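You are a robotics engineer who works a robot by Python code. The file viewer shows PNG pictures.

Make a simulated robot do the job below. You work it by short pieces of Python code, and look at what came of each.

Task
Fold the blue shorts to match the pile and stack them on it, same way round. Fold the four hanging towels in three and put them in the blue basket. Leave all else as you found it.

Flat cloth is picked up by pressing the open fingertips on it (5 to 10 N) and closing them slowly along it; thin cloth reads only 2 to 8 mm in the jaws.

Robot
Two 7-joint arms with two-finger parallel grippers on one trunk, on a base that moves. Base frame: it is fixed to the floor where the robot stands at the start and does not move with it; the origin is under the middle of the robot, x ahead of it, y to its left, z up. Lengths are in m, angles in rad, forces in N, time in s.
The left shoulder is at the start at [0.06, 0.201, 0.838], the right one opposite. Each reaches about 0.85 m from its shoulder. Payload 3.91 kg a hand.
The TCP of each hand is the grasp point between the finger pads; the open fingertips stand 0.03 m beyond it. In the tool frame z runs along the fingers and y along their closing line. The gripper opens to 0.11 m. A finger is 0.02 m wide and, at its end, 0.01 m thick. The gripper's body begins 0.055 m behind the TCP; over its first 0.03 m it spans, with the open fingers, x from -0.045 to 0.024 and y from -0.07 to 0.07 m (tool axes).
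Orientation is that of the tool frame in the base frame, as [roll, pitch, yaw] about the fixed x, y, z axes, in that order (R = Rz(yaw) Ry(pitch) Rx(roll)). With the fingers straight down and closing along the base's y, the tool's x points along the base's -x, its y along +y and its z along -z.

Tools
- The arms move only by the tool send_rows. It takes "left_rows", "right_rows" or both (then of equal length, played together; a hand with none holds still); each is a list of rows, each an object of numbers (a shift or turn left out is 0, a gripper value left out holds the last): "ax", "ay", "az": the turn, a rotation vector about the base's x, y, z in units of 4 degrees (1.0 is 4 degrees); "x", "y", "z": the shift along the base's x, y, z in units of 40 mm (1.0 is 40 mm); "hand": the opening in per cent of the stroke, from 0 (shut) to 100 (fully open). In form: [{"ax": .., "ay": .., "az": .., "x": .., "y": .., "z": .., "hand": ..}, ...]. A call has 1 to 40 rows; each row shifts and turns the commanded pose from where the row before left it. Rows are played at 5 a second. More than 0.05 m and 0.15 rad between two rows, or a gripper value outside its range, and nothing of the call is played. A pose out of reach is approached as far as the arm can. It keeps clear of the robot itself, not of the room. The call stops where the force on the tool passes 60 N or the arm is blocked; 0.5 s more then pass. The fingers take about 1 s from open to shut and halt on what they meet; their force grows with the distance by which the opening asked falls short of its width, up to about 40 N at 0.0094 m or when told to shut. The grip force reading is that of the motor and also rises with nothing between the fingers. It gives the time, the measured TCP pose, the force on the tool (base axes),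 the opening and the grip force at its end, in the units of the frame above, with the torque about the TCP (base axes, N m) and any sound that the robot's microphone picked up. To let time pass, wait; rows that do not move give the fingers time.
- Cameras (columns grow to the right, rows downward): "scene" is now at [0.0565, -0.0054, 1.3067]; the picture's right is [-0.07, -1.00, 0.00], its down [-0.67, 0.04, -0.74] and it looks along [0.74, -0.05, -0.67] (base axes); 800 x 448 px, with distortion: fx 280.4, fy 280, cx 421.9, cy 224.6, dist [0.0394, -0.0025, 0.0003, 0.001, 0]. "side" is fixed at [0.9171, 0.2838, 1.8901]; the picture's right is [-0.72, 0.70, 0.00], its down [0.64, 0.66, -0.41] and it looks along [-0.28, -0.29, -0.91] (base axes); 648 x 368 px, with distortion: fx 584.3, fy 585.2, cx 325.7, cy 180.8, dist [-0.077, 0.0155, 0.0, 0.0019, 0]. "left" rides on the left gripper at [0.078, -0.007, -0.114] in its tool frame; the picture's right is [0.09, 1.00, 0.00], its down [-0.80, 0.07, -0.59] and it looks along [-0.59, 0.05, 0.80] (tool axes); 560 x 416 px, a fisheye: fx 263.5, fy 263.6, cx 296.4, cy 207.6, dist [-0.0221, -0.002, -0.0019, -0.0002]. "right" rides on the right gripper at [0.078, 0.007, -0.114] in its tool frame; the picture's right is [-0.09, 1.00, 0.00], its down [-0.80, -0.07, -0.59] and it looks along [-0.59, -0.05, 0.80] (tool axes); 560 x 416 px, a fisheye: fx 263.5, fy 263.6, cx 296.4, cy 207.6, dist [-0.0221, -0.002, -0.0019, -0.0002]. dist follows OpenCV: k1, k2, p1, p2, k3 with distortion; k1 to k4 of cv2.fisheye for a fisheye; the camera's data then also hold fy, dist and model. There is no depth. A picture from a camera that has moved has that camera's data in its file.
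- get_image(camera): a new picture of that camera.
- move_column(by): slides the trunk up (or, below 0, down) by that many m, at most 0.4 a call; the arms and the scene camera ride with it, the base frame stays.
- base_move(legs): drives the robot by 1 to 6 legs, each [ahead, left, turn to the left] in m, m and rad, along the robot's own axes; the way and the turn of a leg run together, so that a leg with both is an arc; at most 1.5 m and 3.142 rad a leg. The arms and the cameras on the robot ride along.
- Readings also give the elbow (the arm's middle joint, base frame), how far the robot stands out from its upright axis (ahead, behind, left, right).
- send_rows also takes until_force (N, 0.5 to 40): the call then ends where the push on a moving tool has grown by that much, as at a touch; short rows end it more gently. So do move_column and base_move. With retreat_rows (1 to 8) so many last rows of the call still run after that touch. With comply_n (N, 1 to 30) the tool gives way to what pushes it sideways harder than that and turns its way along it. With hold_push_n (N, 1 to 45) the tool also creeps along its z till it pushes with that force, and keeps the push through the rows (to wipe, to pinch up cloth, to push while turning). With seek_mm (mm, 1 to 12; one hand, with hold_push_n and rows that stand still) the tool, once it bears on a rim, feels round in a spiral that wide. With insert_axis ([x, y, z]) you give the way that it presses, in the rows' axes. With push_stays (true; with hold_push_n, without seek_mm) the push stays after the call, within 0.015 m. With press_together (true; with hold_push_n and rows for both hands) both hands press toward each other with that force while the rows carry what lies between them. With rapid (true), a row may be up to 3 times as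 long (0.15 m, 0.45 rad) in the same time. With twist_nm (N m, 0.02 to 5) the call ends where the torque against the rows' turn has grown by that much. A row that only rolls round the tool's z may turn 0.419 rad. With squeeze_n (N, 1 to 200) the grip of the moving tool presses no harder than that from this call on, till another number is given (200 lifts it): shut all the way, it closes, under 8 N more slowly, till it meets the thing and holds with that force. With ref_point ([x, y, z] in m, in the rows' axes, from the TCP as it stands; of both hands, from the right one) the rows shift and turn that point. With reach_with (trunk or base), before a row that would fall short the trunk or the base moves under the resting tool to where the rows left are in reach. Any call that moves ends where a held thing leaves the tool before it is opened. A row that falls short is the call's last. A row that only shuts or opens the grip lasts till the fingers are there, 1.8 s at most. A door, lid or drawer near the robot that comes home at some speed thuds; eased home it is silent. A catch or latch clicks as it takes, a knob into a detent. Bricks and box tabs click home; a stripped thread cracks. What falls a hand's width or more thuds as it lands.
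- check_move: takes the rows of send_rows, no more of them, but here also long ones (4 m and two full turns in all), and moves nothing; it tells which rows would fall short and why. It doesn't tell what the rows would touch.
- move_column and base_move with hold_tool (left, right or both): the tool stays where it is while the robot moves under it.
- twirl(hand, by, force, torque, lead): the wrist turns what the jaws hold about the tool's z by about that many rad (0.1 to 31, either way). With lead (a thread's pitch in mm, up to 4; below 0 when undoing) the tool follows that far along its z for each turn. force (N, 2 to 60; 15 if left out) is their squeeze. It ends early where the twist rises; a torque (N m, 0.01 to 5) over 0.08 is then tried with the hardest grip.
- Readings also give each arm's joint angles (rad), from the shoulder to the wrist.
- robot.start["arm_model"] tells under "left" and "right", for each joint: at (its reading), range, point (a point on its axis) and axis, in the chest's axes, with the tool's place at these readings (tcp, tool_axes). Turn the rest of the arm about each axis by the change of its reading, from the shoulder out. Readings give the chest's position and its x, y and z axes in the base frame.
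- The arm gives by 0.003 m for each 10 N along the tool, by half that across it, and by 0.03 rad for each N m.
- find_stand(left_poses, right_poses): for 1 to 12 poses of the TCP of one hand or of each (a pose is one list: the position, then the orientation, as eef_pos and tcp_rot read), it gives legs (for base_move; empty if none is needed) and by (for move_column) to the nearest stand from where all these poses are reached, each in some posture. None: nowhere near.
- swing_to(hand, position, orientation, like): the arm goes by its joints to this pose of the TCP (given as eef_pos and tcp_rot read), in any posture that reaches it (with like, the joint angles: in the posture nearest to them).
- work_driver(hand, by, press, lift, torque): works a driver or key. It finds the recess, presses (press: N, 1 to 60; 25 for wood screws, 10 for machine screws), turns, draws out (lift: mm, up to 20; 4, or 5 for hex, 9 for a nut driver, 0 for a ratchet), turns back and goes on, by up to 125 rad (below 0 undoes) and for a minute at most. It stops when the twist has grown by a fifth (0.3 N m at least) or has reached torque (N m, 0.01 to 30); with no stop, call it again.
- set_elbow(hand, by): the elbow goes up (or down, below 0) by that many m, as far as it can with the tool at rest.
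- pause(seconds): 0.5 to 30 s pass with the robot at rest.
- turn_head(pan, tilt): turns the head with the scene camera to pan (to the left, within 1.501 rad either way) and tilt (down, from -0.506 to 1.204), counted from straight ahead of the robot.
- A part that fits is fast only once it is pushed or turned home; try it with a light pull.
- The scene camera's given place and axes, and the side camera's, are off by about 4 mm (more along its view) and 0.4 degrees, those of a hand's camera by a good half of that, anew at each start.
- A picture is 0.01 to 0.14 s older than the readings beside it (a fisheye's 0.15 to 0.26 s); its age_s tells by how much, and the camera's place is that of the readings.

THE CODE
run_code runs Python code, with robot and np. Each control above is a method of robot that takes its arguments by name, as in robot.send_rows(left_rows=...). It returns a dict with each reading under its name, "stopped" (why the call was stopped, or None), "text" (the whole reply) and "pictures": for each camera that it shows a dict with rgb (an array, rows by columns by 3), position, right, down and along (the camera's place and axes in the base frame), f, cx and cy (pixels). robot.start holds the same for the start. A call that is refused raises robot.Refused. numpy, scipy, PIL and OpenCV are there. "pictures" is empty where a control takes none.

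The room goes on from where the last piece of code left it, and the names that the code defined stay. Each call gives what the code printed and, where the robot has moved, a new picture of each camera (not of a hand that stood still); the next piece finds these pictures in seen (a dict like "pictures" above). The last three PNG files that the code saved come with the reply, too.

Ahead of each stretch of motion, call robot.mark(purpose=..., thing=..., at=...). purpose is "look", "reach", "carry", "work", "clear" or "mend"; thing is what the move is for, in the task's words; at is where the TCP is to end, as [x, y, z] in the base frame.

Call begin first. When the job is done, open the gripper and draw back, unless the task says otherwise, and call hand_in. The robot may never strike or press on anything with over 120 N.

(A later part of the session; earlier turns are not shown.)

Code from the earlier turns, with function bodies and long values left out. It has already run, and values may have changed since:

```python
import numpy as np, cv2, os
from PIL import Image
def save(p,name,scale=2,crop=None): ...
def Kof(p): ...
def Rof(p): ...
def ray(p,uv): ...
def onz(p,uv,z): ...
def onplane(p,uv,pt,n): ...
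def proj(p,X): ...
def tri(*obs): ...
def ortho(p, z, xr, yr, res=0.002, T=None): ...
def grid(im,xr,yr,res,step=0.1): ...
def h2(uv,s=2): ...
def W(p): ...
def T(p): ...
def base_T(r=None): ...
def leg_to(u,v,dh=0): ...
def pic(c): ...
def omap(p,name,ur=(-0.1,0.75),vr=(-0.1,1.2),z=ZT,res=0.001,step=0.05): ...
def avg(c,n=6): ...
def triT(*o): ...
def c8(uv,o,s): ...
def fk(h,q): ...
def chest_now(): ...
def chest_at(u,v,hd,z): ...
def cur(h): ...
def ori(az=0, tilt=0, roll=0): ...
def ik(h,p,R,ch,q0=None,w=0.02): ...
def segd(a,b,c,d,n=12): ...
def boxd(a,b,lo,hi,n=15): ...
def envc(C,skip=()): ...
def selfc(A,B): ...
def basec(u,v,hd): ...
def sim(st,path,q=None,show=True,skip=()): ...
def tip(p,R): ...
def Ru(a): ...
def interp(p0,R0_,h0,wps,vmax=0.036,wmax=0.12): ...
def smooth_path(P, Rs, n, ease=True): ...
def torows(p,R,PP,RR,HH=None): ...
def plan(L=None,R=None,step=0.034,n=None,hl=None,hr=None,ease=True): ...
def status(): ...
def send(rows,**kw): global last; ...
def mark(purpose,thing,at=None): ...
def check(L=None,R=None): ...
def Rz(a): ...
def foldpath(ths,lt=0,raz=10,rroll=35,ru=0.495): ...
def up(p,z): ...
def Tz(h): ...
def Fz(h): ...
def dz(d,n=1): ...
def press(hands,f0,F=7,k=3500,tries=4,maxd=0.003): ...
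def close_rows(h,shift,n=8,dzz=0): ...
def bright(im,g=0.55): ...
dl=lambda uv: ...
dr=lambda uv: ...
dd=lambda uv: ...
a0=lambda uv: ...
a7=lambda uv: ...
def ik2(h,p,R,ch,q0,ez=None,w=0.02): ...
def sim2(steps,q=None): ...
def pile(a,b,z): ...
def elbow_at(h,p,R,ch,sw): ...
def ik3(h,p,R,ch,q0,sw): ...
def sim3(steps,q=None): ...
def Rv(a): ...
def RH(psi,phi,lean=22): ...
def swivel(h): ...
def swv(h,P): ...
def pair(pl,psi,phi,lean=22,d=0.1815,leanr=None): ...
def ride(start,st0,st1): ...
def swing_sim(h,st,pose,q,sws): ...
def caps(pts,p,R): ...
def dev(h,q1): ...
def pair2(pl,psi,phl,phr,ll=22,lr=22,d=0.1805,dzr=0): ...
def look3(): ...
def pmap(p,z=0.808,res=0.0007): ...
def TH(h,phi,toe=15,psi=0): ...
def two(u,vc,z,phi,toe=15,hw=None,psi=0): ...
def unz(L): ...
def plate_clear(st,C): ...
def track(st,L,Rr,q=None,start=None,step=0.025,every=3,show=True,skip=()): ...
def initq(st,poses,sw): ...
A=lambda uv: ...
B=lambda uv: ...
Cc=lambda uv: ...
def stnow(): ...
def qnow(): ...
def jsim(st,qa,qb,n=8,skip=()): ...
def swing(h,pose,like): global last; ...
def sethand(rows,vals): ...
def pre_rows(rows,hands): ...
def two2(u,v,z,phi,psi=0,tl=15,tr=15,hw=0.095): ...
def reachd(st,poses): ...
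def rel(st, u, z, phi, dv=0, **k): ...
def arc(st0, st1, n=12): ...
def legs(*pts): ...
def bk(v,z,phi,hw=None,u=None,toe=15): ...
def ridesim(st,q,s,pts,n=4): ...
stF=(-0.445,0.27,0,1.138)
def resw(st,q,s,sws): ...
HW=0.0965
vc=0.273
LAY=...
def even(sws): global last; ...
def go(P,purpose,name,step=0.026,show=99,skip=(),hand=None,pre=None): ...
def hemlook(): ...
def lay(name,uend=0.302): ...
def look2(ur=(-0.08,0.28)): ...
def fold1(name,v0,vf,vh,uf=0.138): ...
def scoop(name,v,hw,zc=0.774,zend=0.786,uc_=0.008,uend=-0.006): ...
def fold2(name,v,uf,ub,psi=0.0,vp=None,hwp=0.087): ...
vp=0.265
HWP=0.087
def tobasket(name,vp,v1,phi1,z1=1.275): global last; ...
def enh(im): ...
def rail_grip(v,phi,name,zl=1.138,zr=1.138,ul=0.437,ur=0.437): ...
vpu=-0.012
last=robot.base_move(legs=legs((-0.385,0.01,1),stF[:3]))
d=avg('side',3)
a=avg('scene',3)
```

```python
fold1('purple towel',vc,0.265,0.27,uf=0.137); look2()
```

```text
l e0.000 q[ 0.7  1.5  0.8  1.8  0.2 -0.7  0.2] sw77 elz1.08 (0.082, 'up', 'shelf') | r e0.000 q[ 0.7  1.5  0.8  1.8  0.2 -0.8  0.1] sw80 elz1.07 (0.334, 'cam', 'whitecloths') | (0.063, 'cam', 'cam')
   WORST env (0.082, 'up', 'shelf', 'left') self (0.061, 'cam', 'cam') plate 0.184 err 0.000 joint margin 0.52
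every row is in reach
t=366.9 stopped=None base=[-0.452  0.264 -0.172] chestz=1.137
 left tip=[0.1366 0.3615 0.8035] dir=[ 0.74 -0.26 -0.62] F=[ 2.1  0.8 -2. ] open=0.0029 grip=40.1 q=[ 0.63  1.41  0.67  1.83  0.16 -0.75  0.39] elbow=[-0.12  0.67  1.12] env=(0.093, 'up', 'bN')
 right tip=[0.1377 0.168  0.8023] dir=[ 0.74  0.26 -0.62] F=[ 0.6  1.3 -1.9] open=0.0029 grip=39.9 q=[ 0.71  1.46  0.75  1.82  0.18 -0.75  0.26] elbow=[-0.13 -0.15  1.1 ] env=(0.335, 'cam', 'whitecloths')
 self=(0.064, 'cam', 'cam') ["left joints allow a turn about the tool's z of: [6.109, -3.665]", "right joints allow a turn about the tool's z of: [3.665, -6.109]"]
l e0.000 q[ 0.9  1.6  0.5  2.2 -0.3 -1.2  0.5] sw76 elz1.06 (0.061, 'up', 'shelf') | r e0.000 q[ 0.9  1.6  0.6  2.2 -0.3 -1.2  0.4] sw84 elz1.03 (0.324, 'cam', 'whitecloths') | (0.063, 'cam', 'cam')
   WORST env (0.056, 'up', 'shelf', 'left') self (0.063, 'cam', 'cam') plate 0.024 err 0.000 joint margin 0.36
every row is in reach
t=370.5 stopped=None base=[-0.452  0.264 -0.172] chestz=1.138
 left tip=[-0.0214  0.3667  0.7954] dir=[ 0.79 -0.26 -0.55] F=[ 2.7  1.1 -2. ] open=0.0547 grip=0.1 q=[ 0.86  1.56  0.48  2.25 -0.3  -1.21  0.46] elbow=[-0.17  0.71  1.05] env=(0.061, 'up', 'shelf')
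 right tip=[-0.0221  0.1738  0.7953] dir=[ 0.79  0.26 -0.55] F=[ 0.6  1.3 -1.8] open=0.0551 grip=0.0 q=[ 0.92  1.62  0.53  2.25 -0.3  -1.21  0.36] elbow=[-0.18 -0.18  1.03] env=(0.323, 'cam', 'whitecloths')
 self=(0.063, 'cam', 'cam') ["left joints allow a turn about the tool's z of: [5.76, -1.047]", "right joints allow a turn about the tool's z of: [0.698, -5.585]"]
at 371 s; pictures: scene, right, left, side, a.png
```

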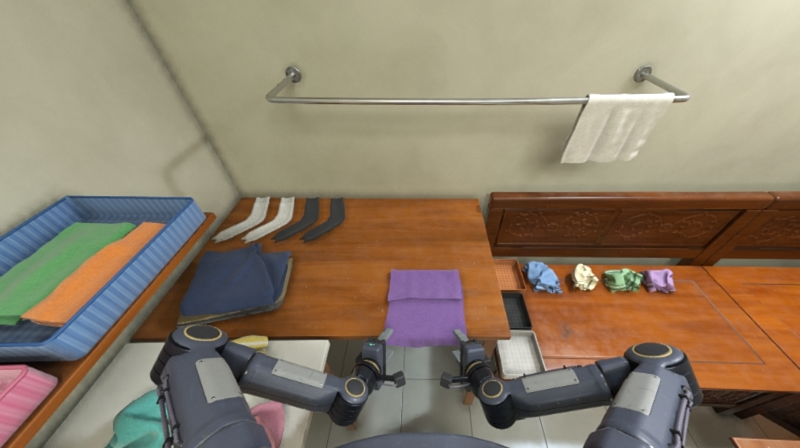

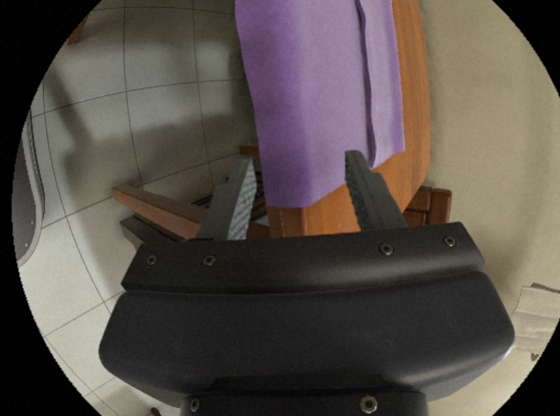

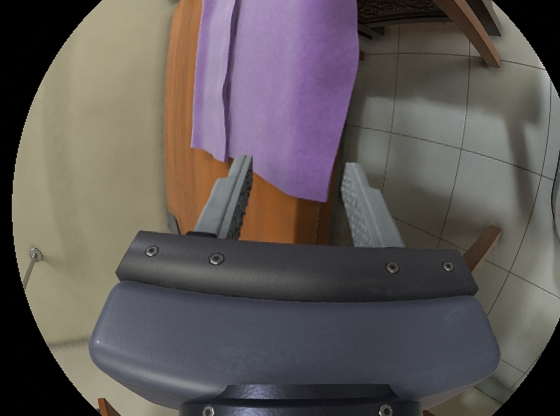

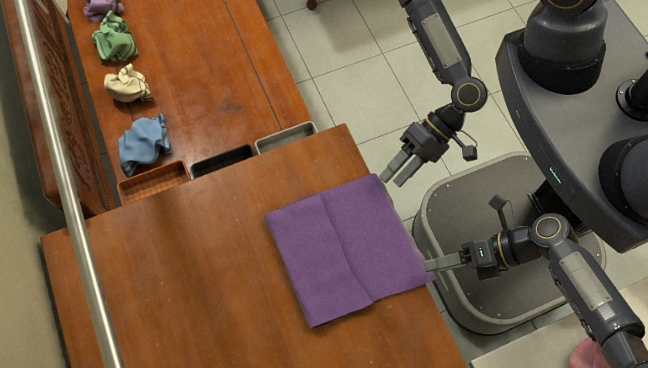

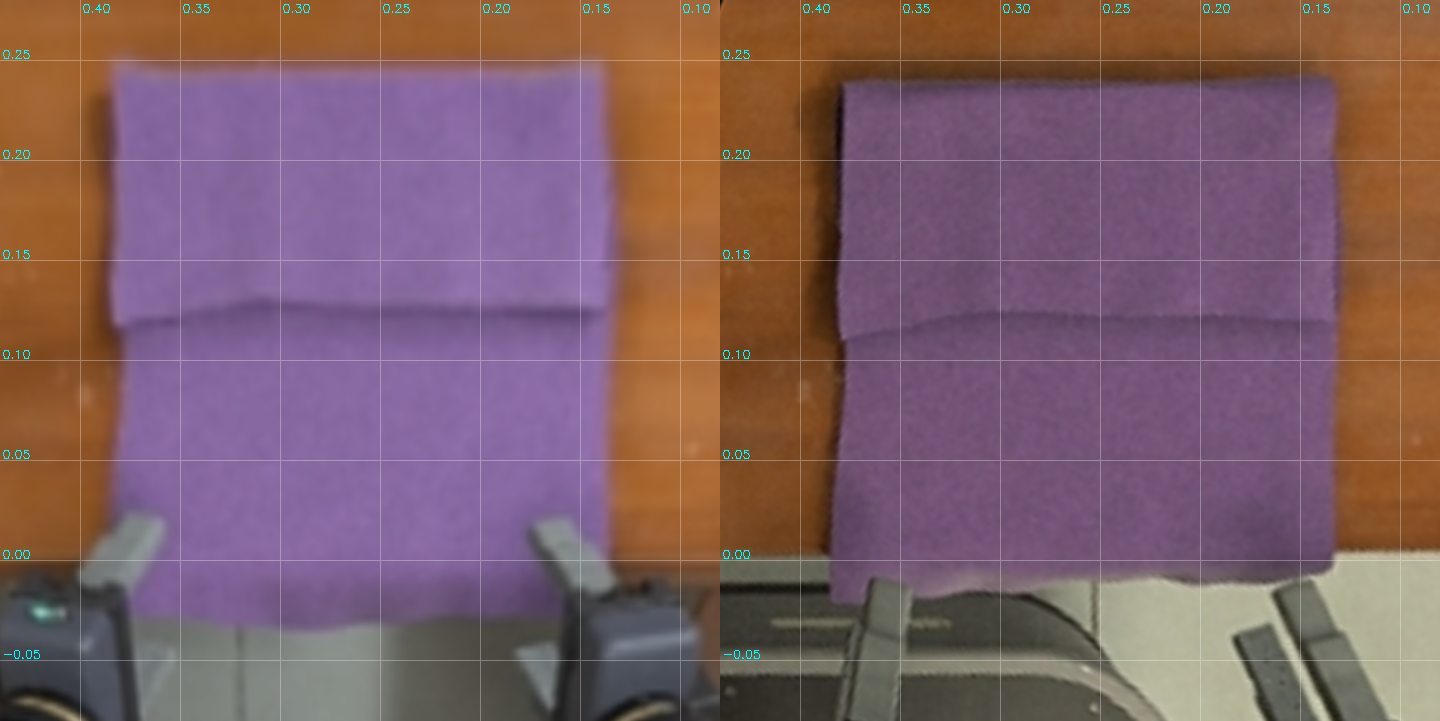

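```python
vh=0.27
scoop('purple towel',vh,HW,zc=0.771,zend=0.786,uc_=0.0095,uend=-0.008)
l=avg('left',3); r=avg('right',3); d0=avg('side',2)
save(np.hstack([bright(l['rgb'][100:250,240:370],0.6),bright(r['rgb'][100:250,240:370],0.6)]),'b.png',5)
omap(d0,'a.png',(-0.08,0.26),(0.08,0.44),z=0.786,res=0.0005)
```

```text
t=373.6 stopped=None base=[-0.452  0.264 -0.172] chestz=1.139
 left tip=[-0.0082  0.367   0.7857] dir=[ 0.79 -0.25 -0.55] F=[ 2.7  0.6 -1.8] open=0.0032 grip=25.1 q=[ 0.85  1.58  0.5   2.2  -0.3  -1.18  0.45] elbow=[-0.17  0.71  1.05] env=(0.065, 'up', 'shelf')
 right tip=[-0.0086  0.1733  0.7855] dir=[ 0.79  0.26 -0.56] F=[ 0.6  1.7 -2. ] open=0.0086 grip=27.6 q=[ 0.91  1.62  0.55  2.2  -0.29 -1.15  0.36] elbow=[-0.18 -0.18  1.03] env=(0.324, 'cam', 'whitecloths')
 self=(0.063, 'cam', 'cam') ["left joints allow a turn about the tool's z of: [5.76, -1.222]", "right joints allow a turn about the tool's z of: [1.047, -5.76]"]
at 374 s; pictures: scene, right, left, side, b.png, a.png
```

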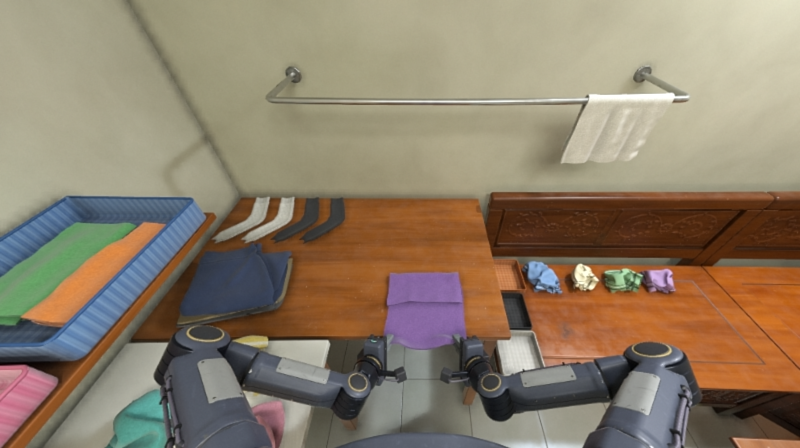

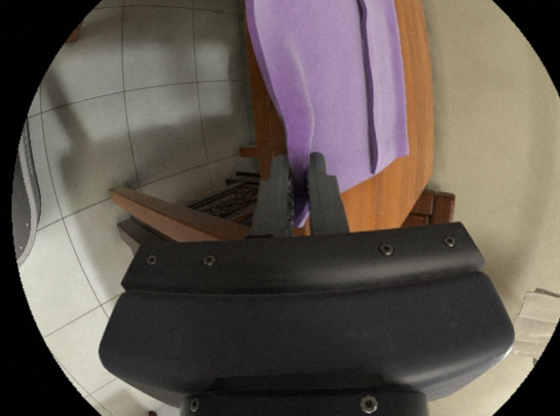

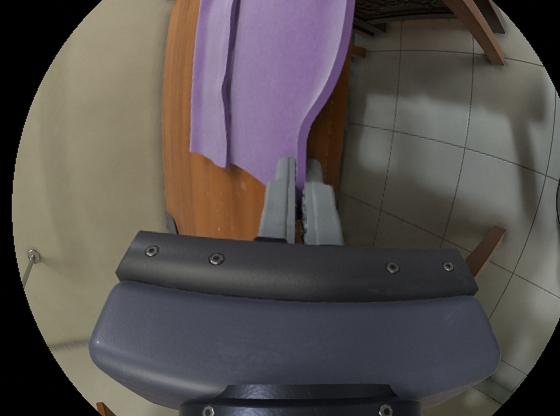

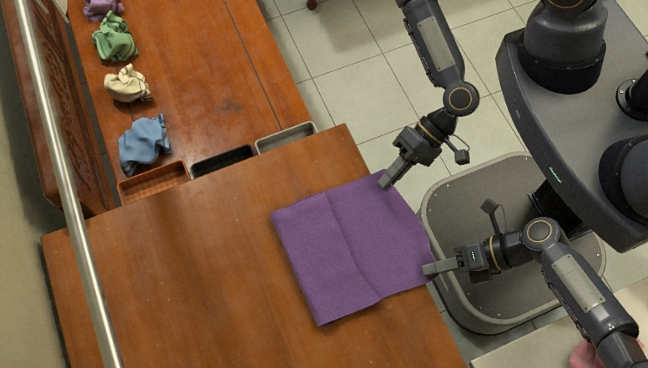

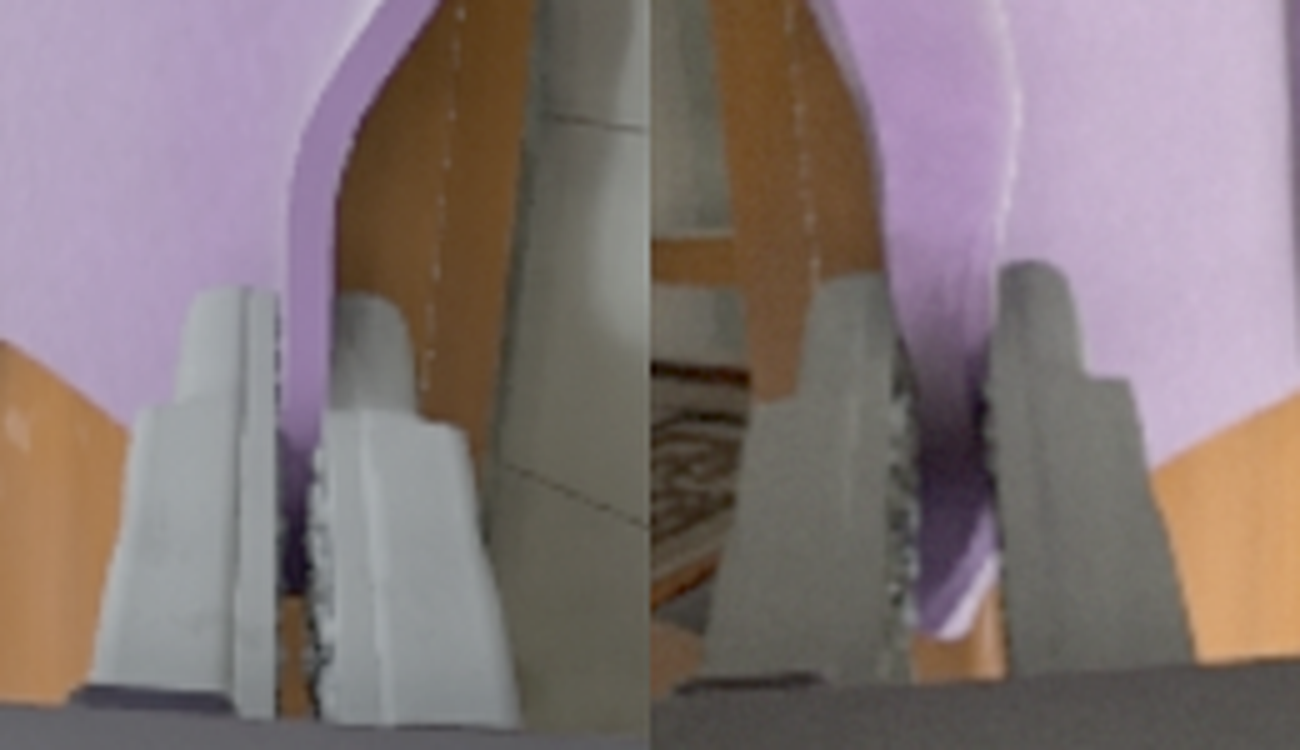

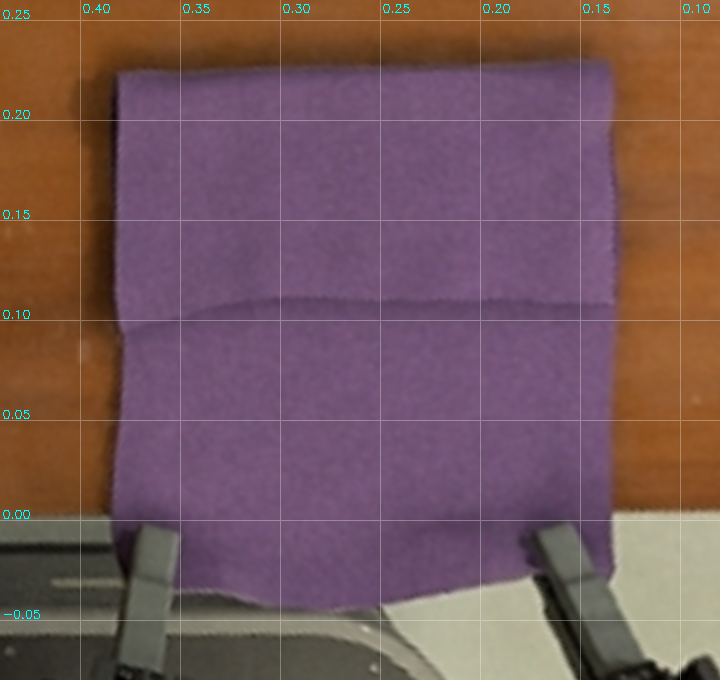

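```python
def fold2(name,v,uf,ub,psi=0.0,vp=None,hwp=0.087):
    vp=vp or v; R_=(uf-ub)/2; c=(uf+ub)/2
    go(unz([two(-0.06,v,0.793,42),two(ub,v,0.802,20)]),'work',name,step=0.022)
    P=unz([two(c-0.68*R_,v,0.787+0.72*R_,6),two(c,v,0.787+0.98*R_,-8,psi=psi/2),two(c+0.66*R_,v,0.787+0.72*R_,-26,psi=psi),two(uf,v,0.805,-40,psi=psi)])
    go(P,'work',name,step=0.021)
    r=pic('right'); l=pic('left'); save(np.hstack([bright(l['rgb'][60:250,200:400],0.6),bright(r['rgb'][60:250,200:400],0.6)]),'b.png',3.5)
    P=unz([two(uf+0.04,v,0.810,-31),two(uf+0.038,v,0.848,-12),two(0.025,vp,0.86,22,hw=0.091),two(-0.029,vp,0.83,52,hw=hwp),two(-0.024,vp,0.803,55,hw=hwp)])
    go(P,'clear',name,step=0.024,hand=[(0,14),(0.3,14),(0.65,50),(1,50)],pre=[14,14])
    d=avg('side',2); a=avg('scene',2)
    Image.fromarray(np.hstack([omap(a,None,(-0.08,0.18),(0.08,0.44),z=0.79,res=0.0005),omap(d,None,(-0.08,0.18),(0.08,0.44),z=0.79,res=0.0005)])).save('a.png')
fold2('purple towel',vh,0.054,-0.123,psi=1.0,vp=0.266)
```

```text
l e0.000 q[ 0.7  1.3  0.6  2.4  0.6 -0.9  0.4] sw66 elz1.16 (0.066, 'up', 'bN') | r e0.000 q[ 0.8  1.4  0.7  2.4  0.6 -1.   0.3] sw76 elz1.12 (0.338, 'cam', 'whitecloths') | (0.063, 'cam', 'cam')
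   WORST env (0.056, 'up', 'shelf', 'left') self (0.063, 'cam', 'cam') plate 0.02 err 0.000 joint margin 0.24
every row is in reach
t=376.3 stopped=None base=[-0.452  0.264 -0.172] chestz=1.139
 left tip=[-0.1226  0.3664  0.8016] dir=[ 0.33 -0.26 -0.91] F=[ 0.8  0.9 -1. ] open=0.0032 grip=24.6 q=[ 0.72  1.3   0.64  2.43  0.58 -0.97  0.4 ] elbow=[-0.14  0.7   1.15] env=(0.062, 'up', 'bN')
 right tip=[-0.1228  0.1741  0.803 ] dir=[ 0.33  0.26 -0.91] F=[ 0.5  0.6 -1.3] open=0.0076 grip=23.3 q=[ 0.79  1.38  0.72  2.43  0.61 -1.07  0.3 ] elbow=[-0.15 -0.18  1.12] env=(0.337, 'cam', 'whitecloths')
 self=(0.062, 'cam', 'cam') ["left joints allow a turn about the tool's z of: [0.873, -2.269]", "right joints allow a turn about the tool's z of: [1.92, -0.873]"]
l e0.000 q[ 0.3  1.6  0.9  0.7  2.3 -1.7 -1.1] sw74 elz1.08 (0.137, 'sh', 'whitecloths') | r e0.000 q[ 0.3  1.7  1.   0.6  2.2 -1.8 -1.1] sw81 elz1.07 (0.199, 'fore', 'towels') | (0.063, 'cam', 'cam')
   WORST env (0.074, 'up', 'bN', 'left') self (0.062, 'cam', 'cam') plate 0.061 err 0.000 joint margin 0.20
every row is in reach
t=380.4 stopped=None base=[-0.452  0.264 -0.172] chestz=1.138
 left tip=[0.052  0.3665 0.8049] dir=[-0.61 -0.27 -0.75] F=[-1.2 -1.2  3.1] open=0.0032 grip=25.4 q=[ 0.3   1.58  0.79  0.78  2.36 -1.67 -1.06] elbow=[-0.06  0.56  1.1 ] env=(0.134, 'sh', 'whitecloths')
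 right tip=[0.0559 0.1738 0.8044] dir=[-0.62  0.25 -0.74] F=[ 1.3  0.3 -1.4] open=0.0072 grip=22.7 q=[ 0.29  1.63  0.89  0.72  2.26 -1.74 -1.07] elbow=[-0.06 -0.02  1.09] env=(0.2, 'fore', 'towels')
 self=(0.063, 'cam', 'cam') ["left joints allow a turn about the tool's z of: [1.92, -4.189]", "right joints allow a turn about the tool's z of: [4.189, -1.92]"]
l e0.000 q[ 0.8  1.6  0.5  2.3 -0.3 -1.2  0.4] sw79 elz1.05 (0.071, 'up', 'shelf') | r e0.000 q[ 0.9  1.6  0.6  2.3 -0.2 -1.2  0.3] sw85 elz1.03 (0.32, 'cam', 'whitecloths') | (0.044, 'cam', 'cam')
   WORST env (0.062, 'up', 'shelf', 'left') self (0.044, 'cam', 'cam') plate 0.021 err 0.000 joint margin 0.26
every row is in reach
t=386.6 stopped=None base=[-0.452  0.264 -0.172] chestz=1.138
 left tip=[-0.0238  0.3532  0.8029] dir=[ 0.79 -0.26 -0.56] F=[ 2.1  1.2 -1.9] open=0.0551 grip=0.1 q=[ 0.71  1.53  0.44  2.27 -0.24 -1.29  0.56] elbow=[-0.13  0.68  1.08] env=(0.085, 'up', 'shelf')
 right tip=[-0.0244  0.1787  0.8028] dir=[ 0.79  0.27 -0.56] F=[ 0.2  1.3 -2.1] open=0.0554 grip=0.1 q=[ 0.84  1.58  0.51  2.27 -0.26 -1.24  0.43] elbow=[-0.16 -0.17  1.05] env=(0.321, 'cam', 'whitecloths')
 self=(0.046, 'cam', 'cam') ["left joints allow a turn about the tool's z of: [5.061, -1.222]", "right joints allow a turn about the tool's z of: [0.873, -5.411]"]
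at 387 s; pictures: scene, right, left, side, b.png, a.png
```

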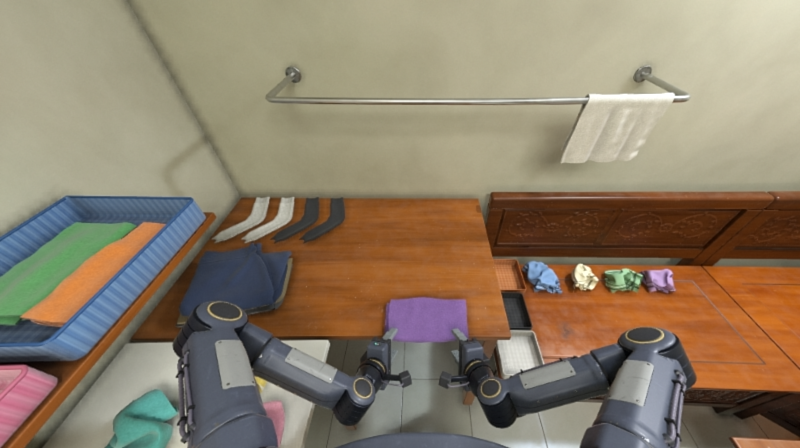

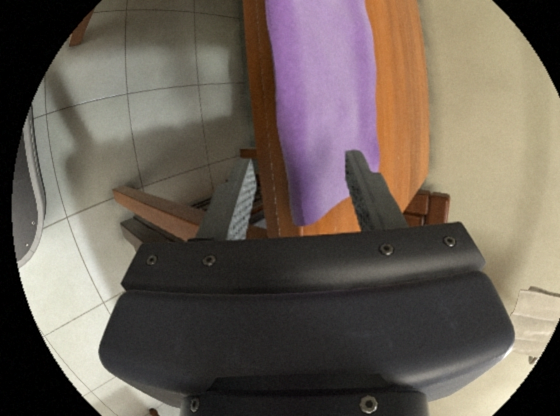

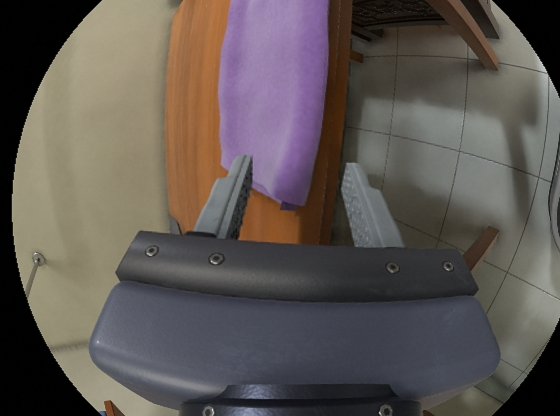

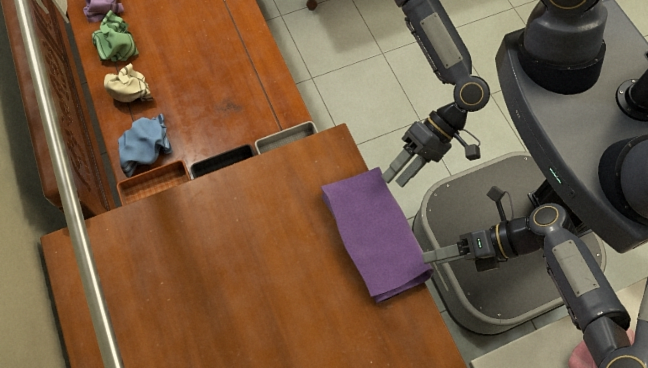

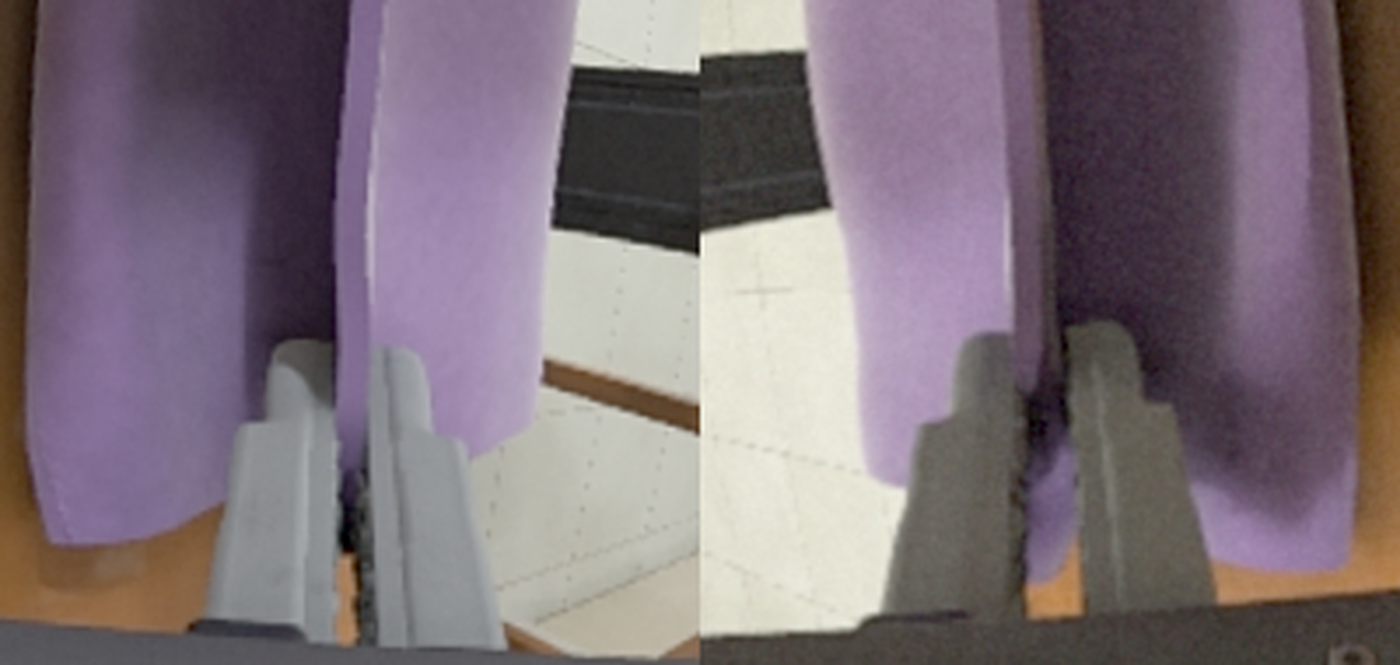

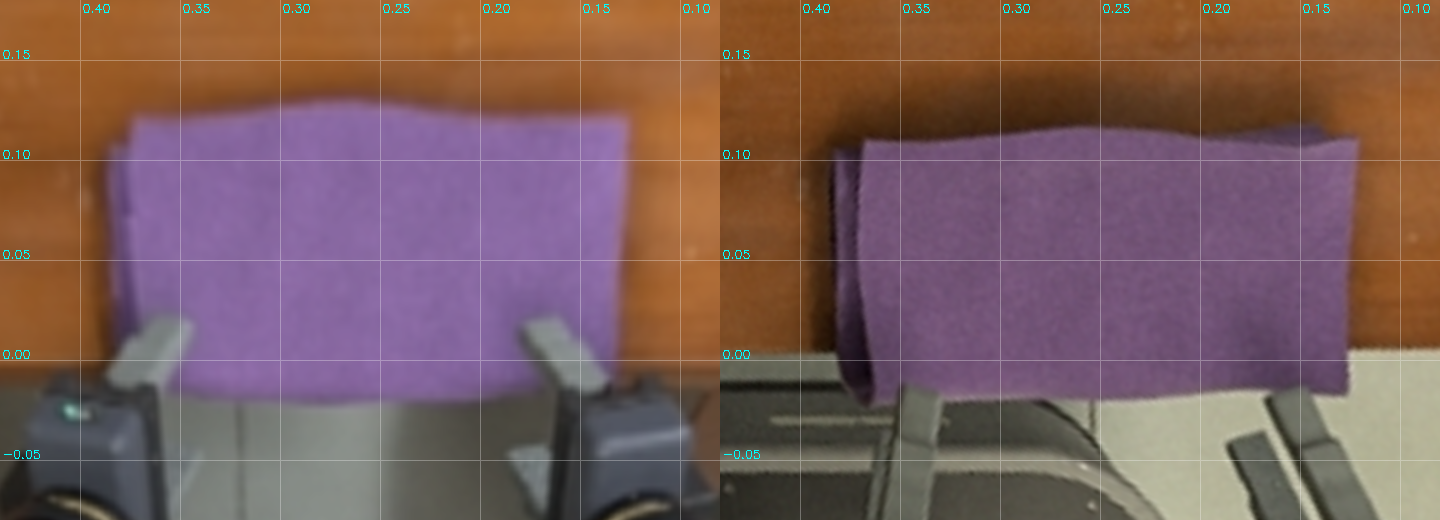

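```python
import inspect
status()
l=avg('left',3); r=avg('right',3)
save(np.hstack([bright(l['rgb'],0.6),bright(r['rgb'],0.6)]),'b.png',1.6)
d=avg('side',3); a=avg('scene',3)
Image.fromarray(np.hstack([omap(a,None,(-0.08,0.18),(0.08,0.44),z=0.79,res=0.0005),omap(d,None,(-0.08,0.18),(0.08,0.44),z=0.79,res=0.0005)])).save('a.png')
save(a,'c.png',1.8)
```

```text
t=386.6 stopped=None base=[-0.452  0.264 -0.172] chestz=1.138
 left tip=[-0.0238  0.3532  0.8029] dir=[ 0.79 -0.26 -0.56] F=[ 2.1  1.2 -1.9] open=0.0551 grip=0.1 q=[ 0.71  1.53  0.44  2.27 -0.24 -1.29  0.56] elbow=[-0.13  0.68  1.08] env=(0.085, 'up', 'shelf')
 right tip=[-0.0244  0.1787  0.8028] dir=[ 0.79  0.27 -0.56] F=[ 0.2  1.3 -2.1] open=0.0554 grip=0.1 q=[ 0.84  1.58  0.51  2.27 -0.26 -1.24  0.43] elbow=[-0.16 -0.17  1.05] env=(0.321, 'cam', 'whitecloths')
 self=(0.046, 'cam', 'cam') ["left joints allow a turn about the tool's z of: [5.061, -1.222]", "right joints allow a turn about the tool's z of: [0.873, -5.411]"]
at 387 s; pictures: b.png, a.png, c.png
```

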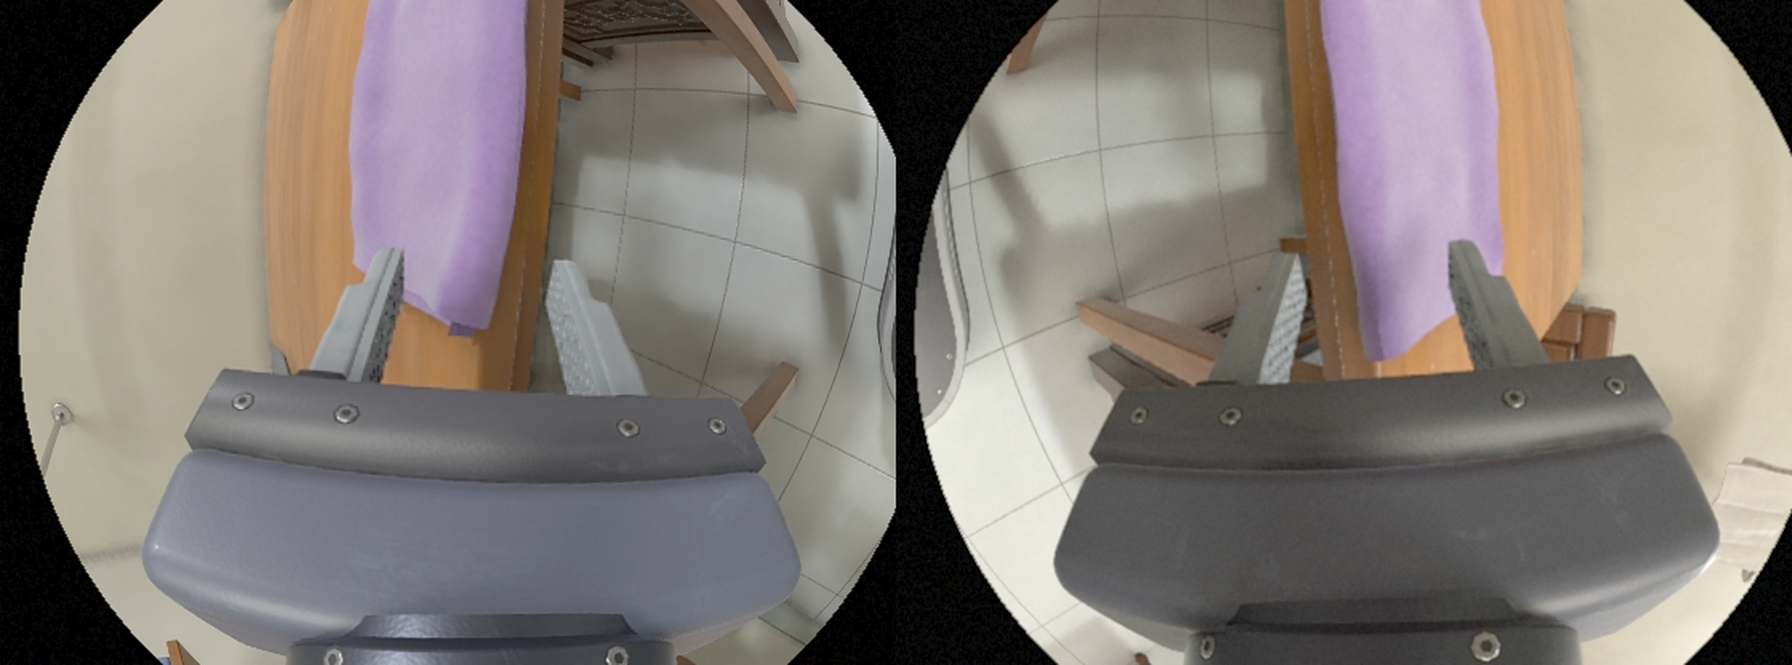

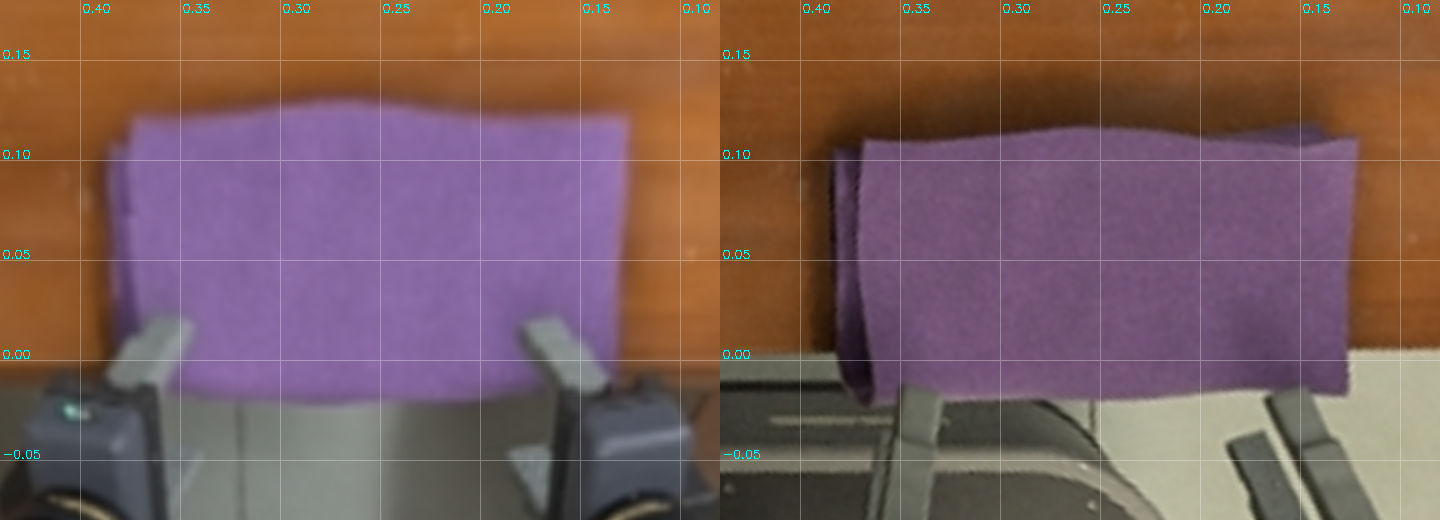

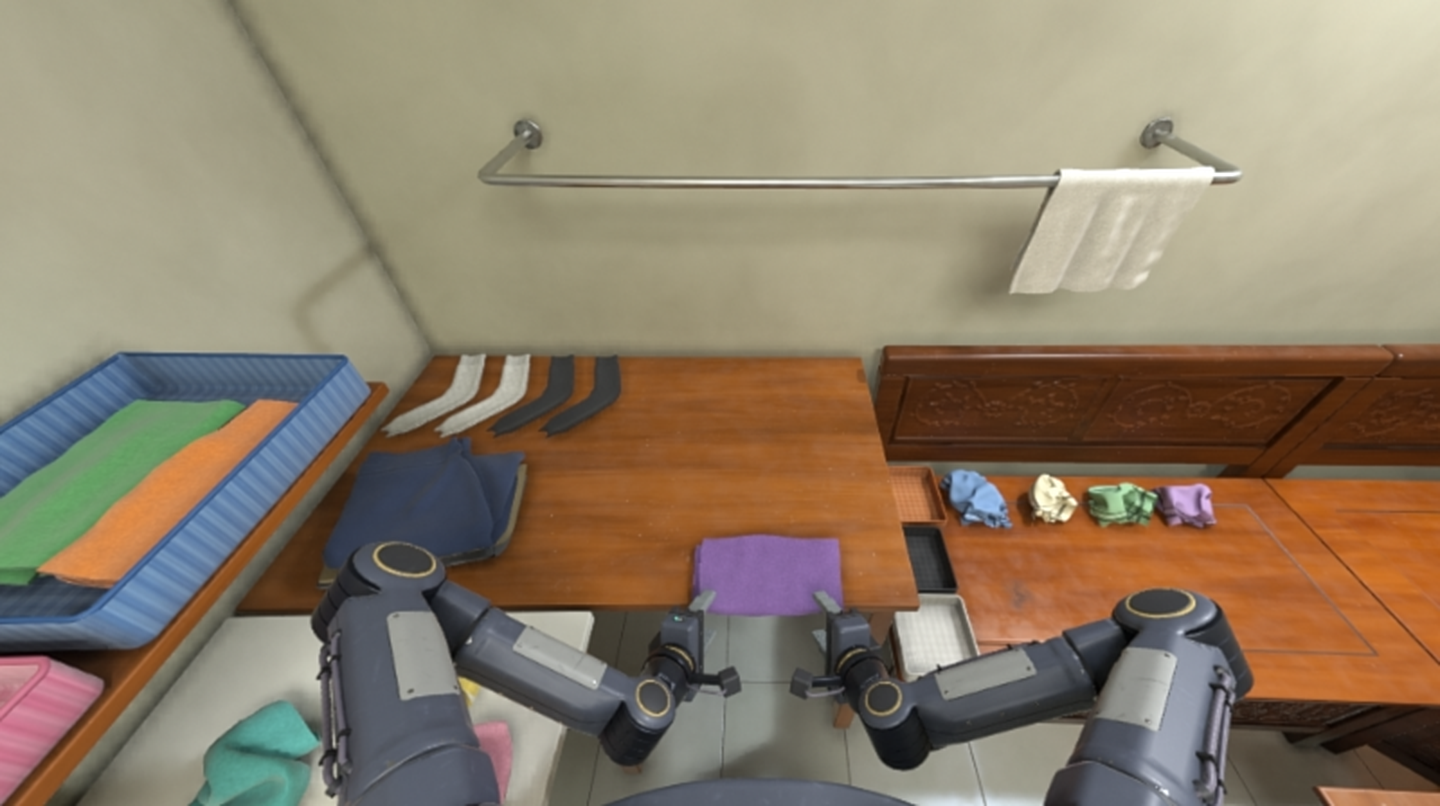

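```python
scoop('purple towel',vp,HWP,zc=0.777,zend=0.788,uc_=0.007,uend=-0.006)
d=avg('side',2); a=avg('scene',2)
Image.fromarray(np.hstack([omap(a,None,(-0.08,0.18),(0.08,0.44),z=0.79,res=0.0005),omap(d,None,(-0.08,0.18),(0.08,0.44),z=0.79,res=0.0005)])).save('a.png')
```

```text
t=389.9 stopped=None base=[-0.452  0.264 -0.172] chestz=1.138
 left tip=[-0.0057  0.3515  0.7882] dir=[ 0.8  -0.25 -0.55] F=[3.  1.2 0.5] open=0.0086 grip=28.3 q=[ 0.7   1.55  0.44  2.19 -0.26 -1.25  0.58] elbow=[-0.13  0.68  1.07] env=(0.082, 'fore', 'whitecloths')
 right tip=[-0.0062  0.178   0.7881] dir=[ 0.79  0.25 -0.56] F=[ 1.2  1.6 -0.3] open=0.0072 grip=30.5 q=[ 0.83  1.6   0.52  2.2  -0.26 -1.2   0.45] elbow=[-0.16 -0.16  1.05] env=(0.318, 'cam', 'whitecloths')
 self=(0.041, 'cam', 'cam') ["left joints allow a turn about the tool's z of: [5.76, -1.571]", "right joints allow a turn about the tool's z of: [1.222, -5.76]"]
at 390 s; pictures: scene, right, left, side, a.png
```

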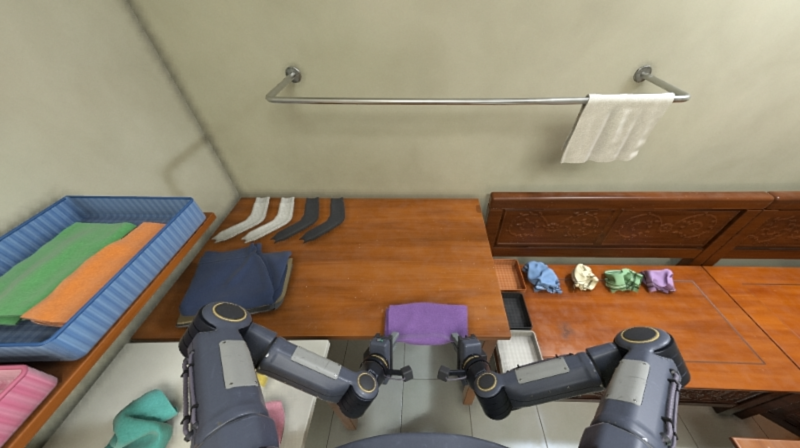

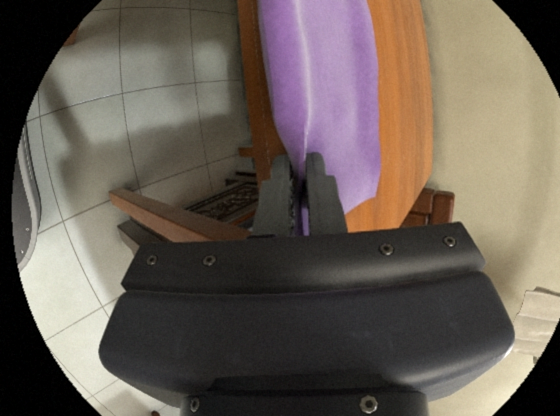

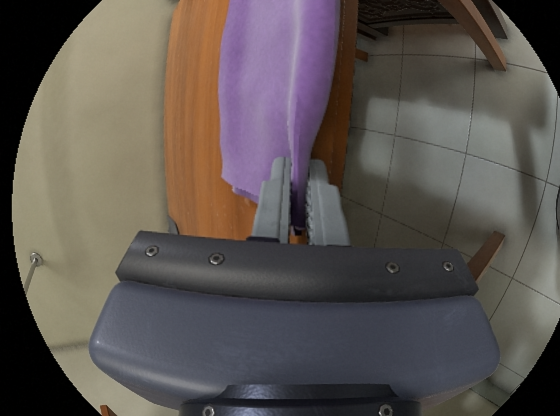

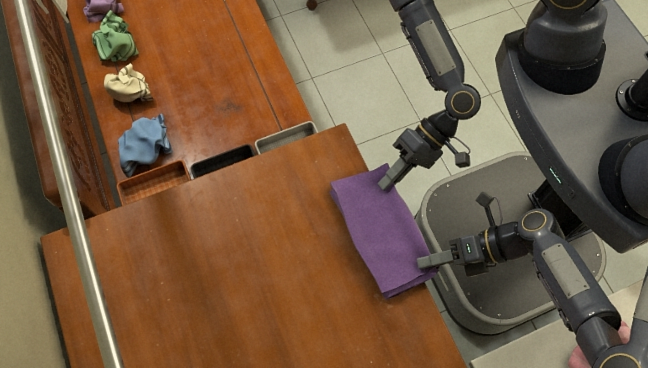

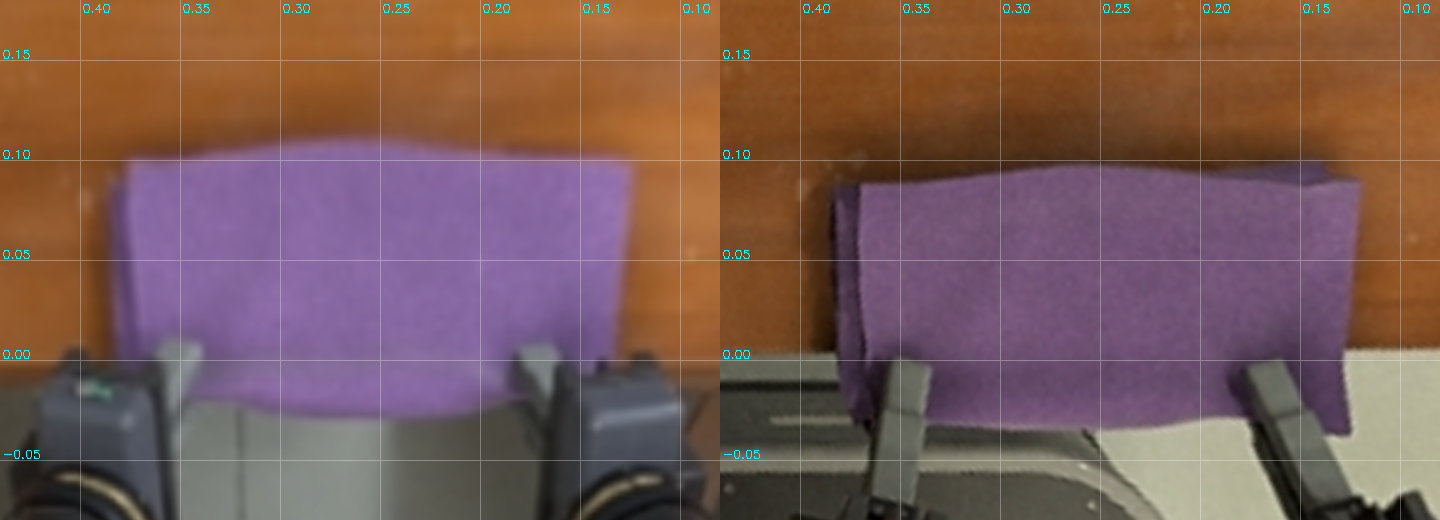

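```python
tobasket('purple towel',vp,1.085,46,z1=1.285)
```

```text
l e0.000 q[ 0.4  0.4  1.2  1.7  1.9 -0.8 -0.6] sw50 elz1.41 (0.136, 'sh', 'whitecloths') | r e0.000 q[ 0.8  0.5  1.5  1.7  1.9 -0.9 -0.7] sw62 elz1.38 (0.306, 'fing', 'towels') | (0.044, 'cam', 'cam')
   WORST env (0.085, 'up', 'bN', 'left') self (0.043, 'cam', 'cam') plate 0.039 err 0.000 joint margin 0.27
every row is in reach
t=393.6 stopped=None base=[-0.452  0.264 -0.172] chestz=1.139
 left tip=[0.1103 0.3215 1.2939] dir=[ 0.78 -0.26 -0.57] F=[ 2.   0.5 -1.9] open=0.0083 grip=27.4 q=[ 0.42  0.39  1.22  1.67  1.92 -0.84 -0.58] elbow=[-0.27  0.63  1.42] env=(0.134, 'sh', 'whitecloths')
 right tip=[0.11   0.1477 1.2942] dir=[ 0.78  0.26 -0.57] F=[ 0.3  1.9 -2.4] open=0.0072 grip=29.8 q=[ 0.82  0.42  1.55  1.72  1.95 -0.83 -0.74] elbow=[-0.29 -0.13  1.4 ] env=(0.306, 'fing', 'towels')
 self=(0.045, 'cam', 'cam') ["left joints allow a turn about the tool's z of: [2.443, -3.665]", "right joints allow a turn about the tool's z of: [4.014, -2.269]"]
t=398.1 stopped=None base=[-0.386  0.445 80.449] chestz=1.139
 left tip=[-0.3471  1.0029  1.2934] dir=[ 0.39  0.72 -0.57] F=[ 0.3  2.3 -2.2] open=0.0083 grip=27.3 q=[ 0.42  0.38  1.22  1.68  1.92 -0.84 -0.59] elbow=[-0.71  0.68  1.42] env=(0.076, 'sh', 'whitecloths')
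 right tip=[-0.1757  0.9738  1.2945] dir=[-0.12  0.81 -0.57] F=[-2.1  0.8 -1.9] open=0.0068 grip=29.0 q=[ 0.82  0.41  1.54  1.71  1.95 -0.84 -0.74] elbow=[0.03 0.53 1.4 ] env=(0.094, 'sh', 'whitecloths')
 self=(0.044, 'cam', 'cam') []
l e0.000 q[ 0.1  0.6  1.1  1.5  1.8 -1.  -0.5] sw53 elz1.40 (0.076, 'sh', 'whitecloths') | r e0.000 q[ 0.9  0.6  1.6  1.6  2.  -0.9 -1. ] sw69 elz1.36 (0.094, 'sh', 'whitecloths') | (0.042, 'cam', 'cam')
l e0.000 q[-0.3  0.8  0.9  1.1  1.7 -1.2 -0.4] sw58 elz1.37 (0.076, 'sh', 'whitecloths') | r e0.000 q[ 0.8  0.8  1.6  1.2  2.1 -1.1 -1.5] sw85 elz1.31 (0.09, 'fing', 'wallL') | (0.042, 'cam', 'cam')
l e0.000 q[-0.6  1.2  0.9  0.3  1.6 -1.3 -0.7] sw64 elz1.32 (0.045, 'fing', 'wallL') | r e0.000 q[ 0.5  0.9  1.5  0.5  2.1 -1.4 -1.9] sw97 elz1.29 (0.045, 'fing', 'wallL') | (0.044, 'cam', 'cam')
   WORST env (0.045, 'fing', 'wallL', 'left') self (0.042, 'cam', 'cam') plate 0.288 err 0.000 joint margin 0.29
every row is in reach
t=402.2 stopped=None base=[-0.386  0.445 80.449] chestz=1.139
 left tip=[-0.1015  1.0846  1.2857] dir=[ 0.26  0.7  -0.67] F=[ 1.2  2.  -2.1] open=0.0083 grip=27.2 q=[-0.62  1.18  0.86  0.37  1.63 -1.29 -0.7 ] elbow=[-0.41  0.76  1.32] env=(0.045, 'fing', 'wallL')
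 right tip=[0.0726 1.0844 1.2865] dir=[-0.26  0.7  -0.67] F=[-2.8  1.2 -1.9] open=0.0068 grip=29.0 q=[ 0.55  0.9   1.49  0.55  2.08 -1.38 -1.87] elbow=[0.06 0.66 1.29] env=(0.046, 'fing', 'wallL')
 self=(0.044, 'cam', 'cam') ["left joints allow a turn about the tool's z of: [2.269, -3.665]", "right joints allow a turn about the tool's z of: [4.887, -1.047]"]
at 402 s; pictures: scene, right, left, side, a.png
```

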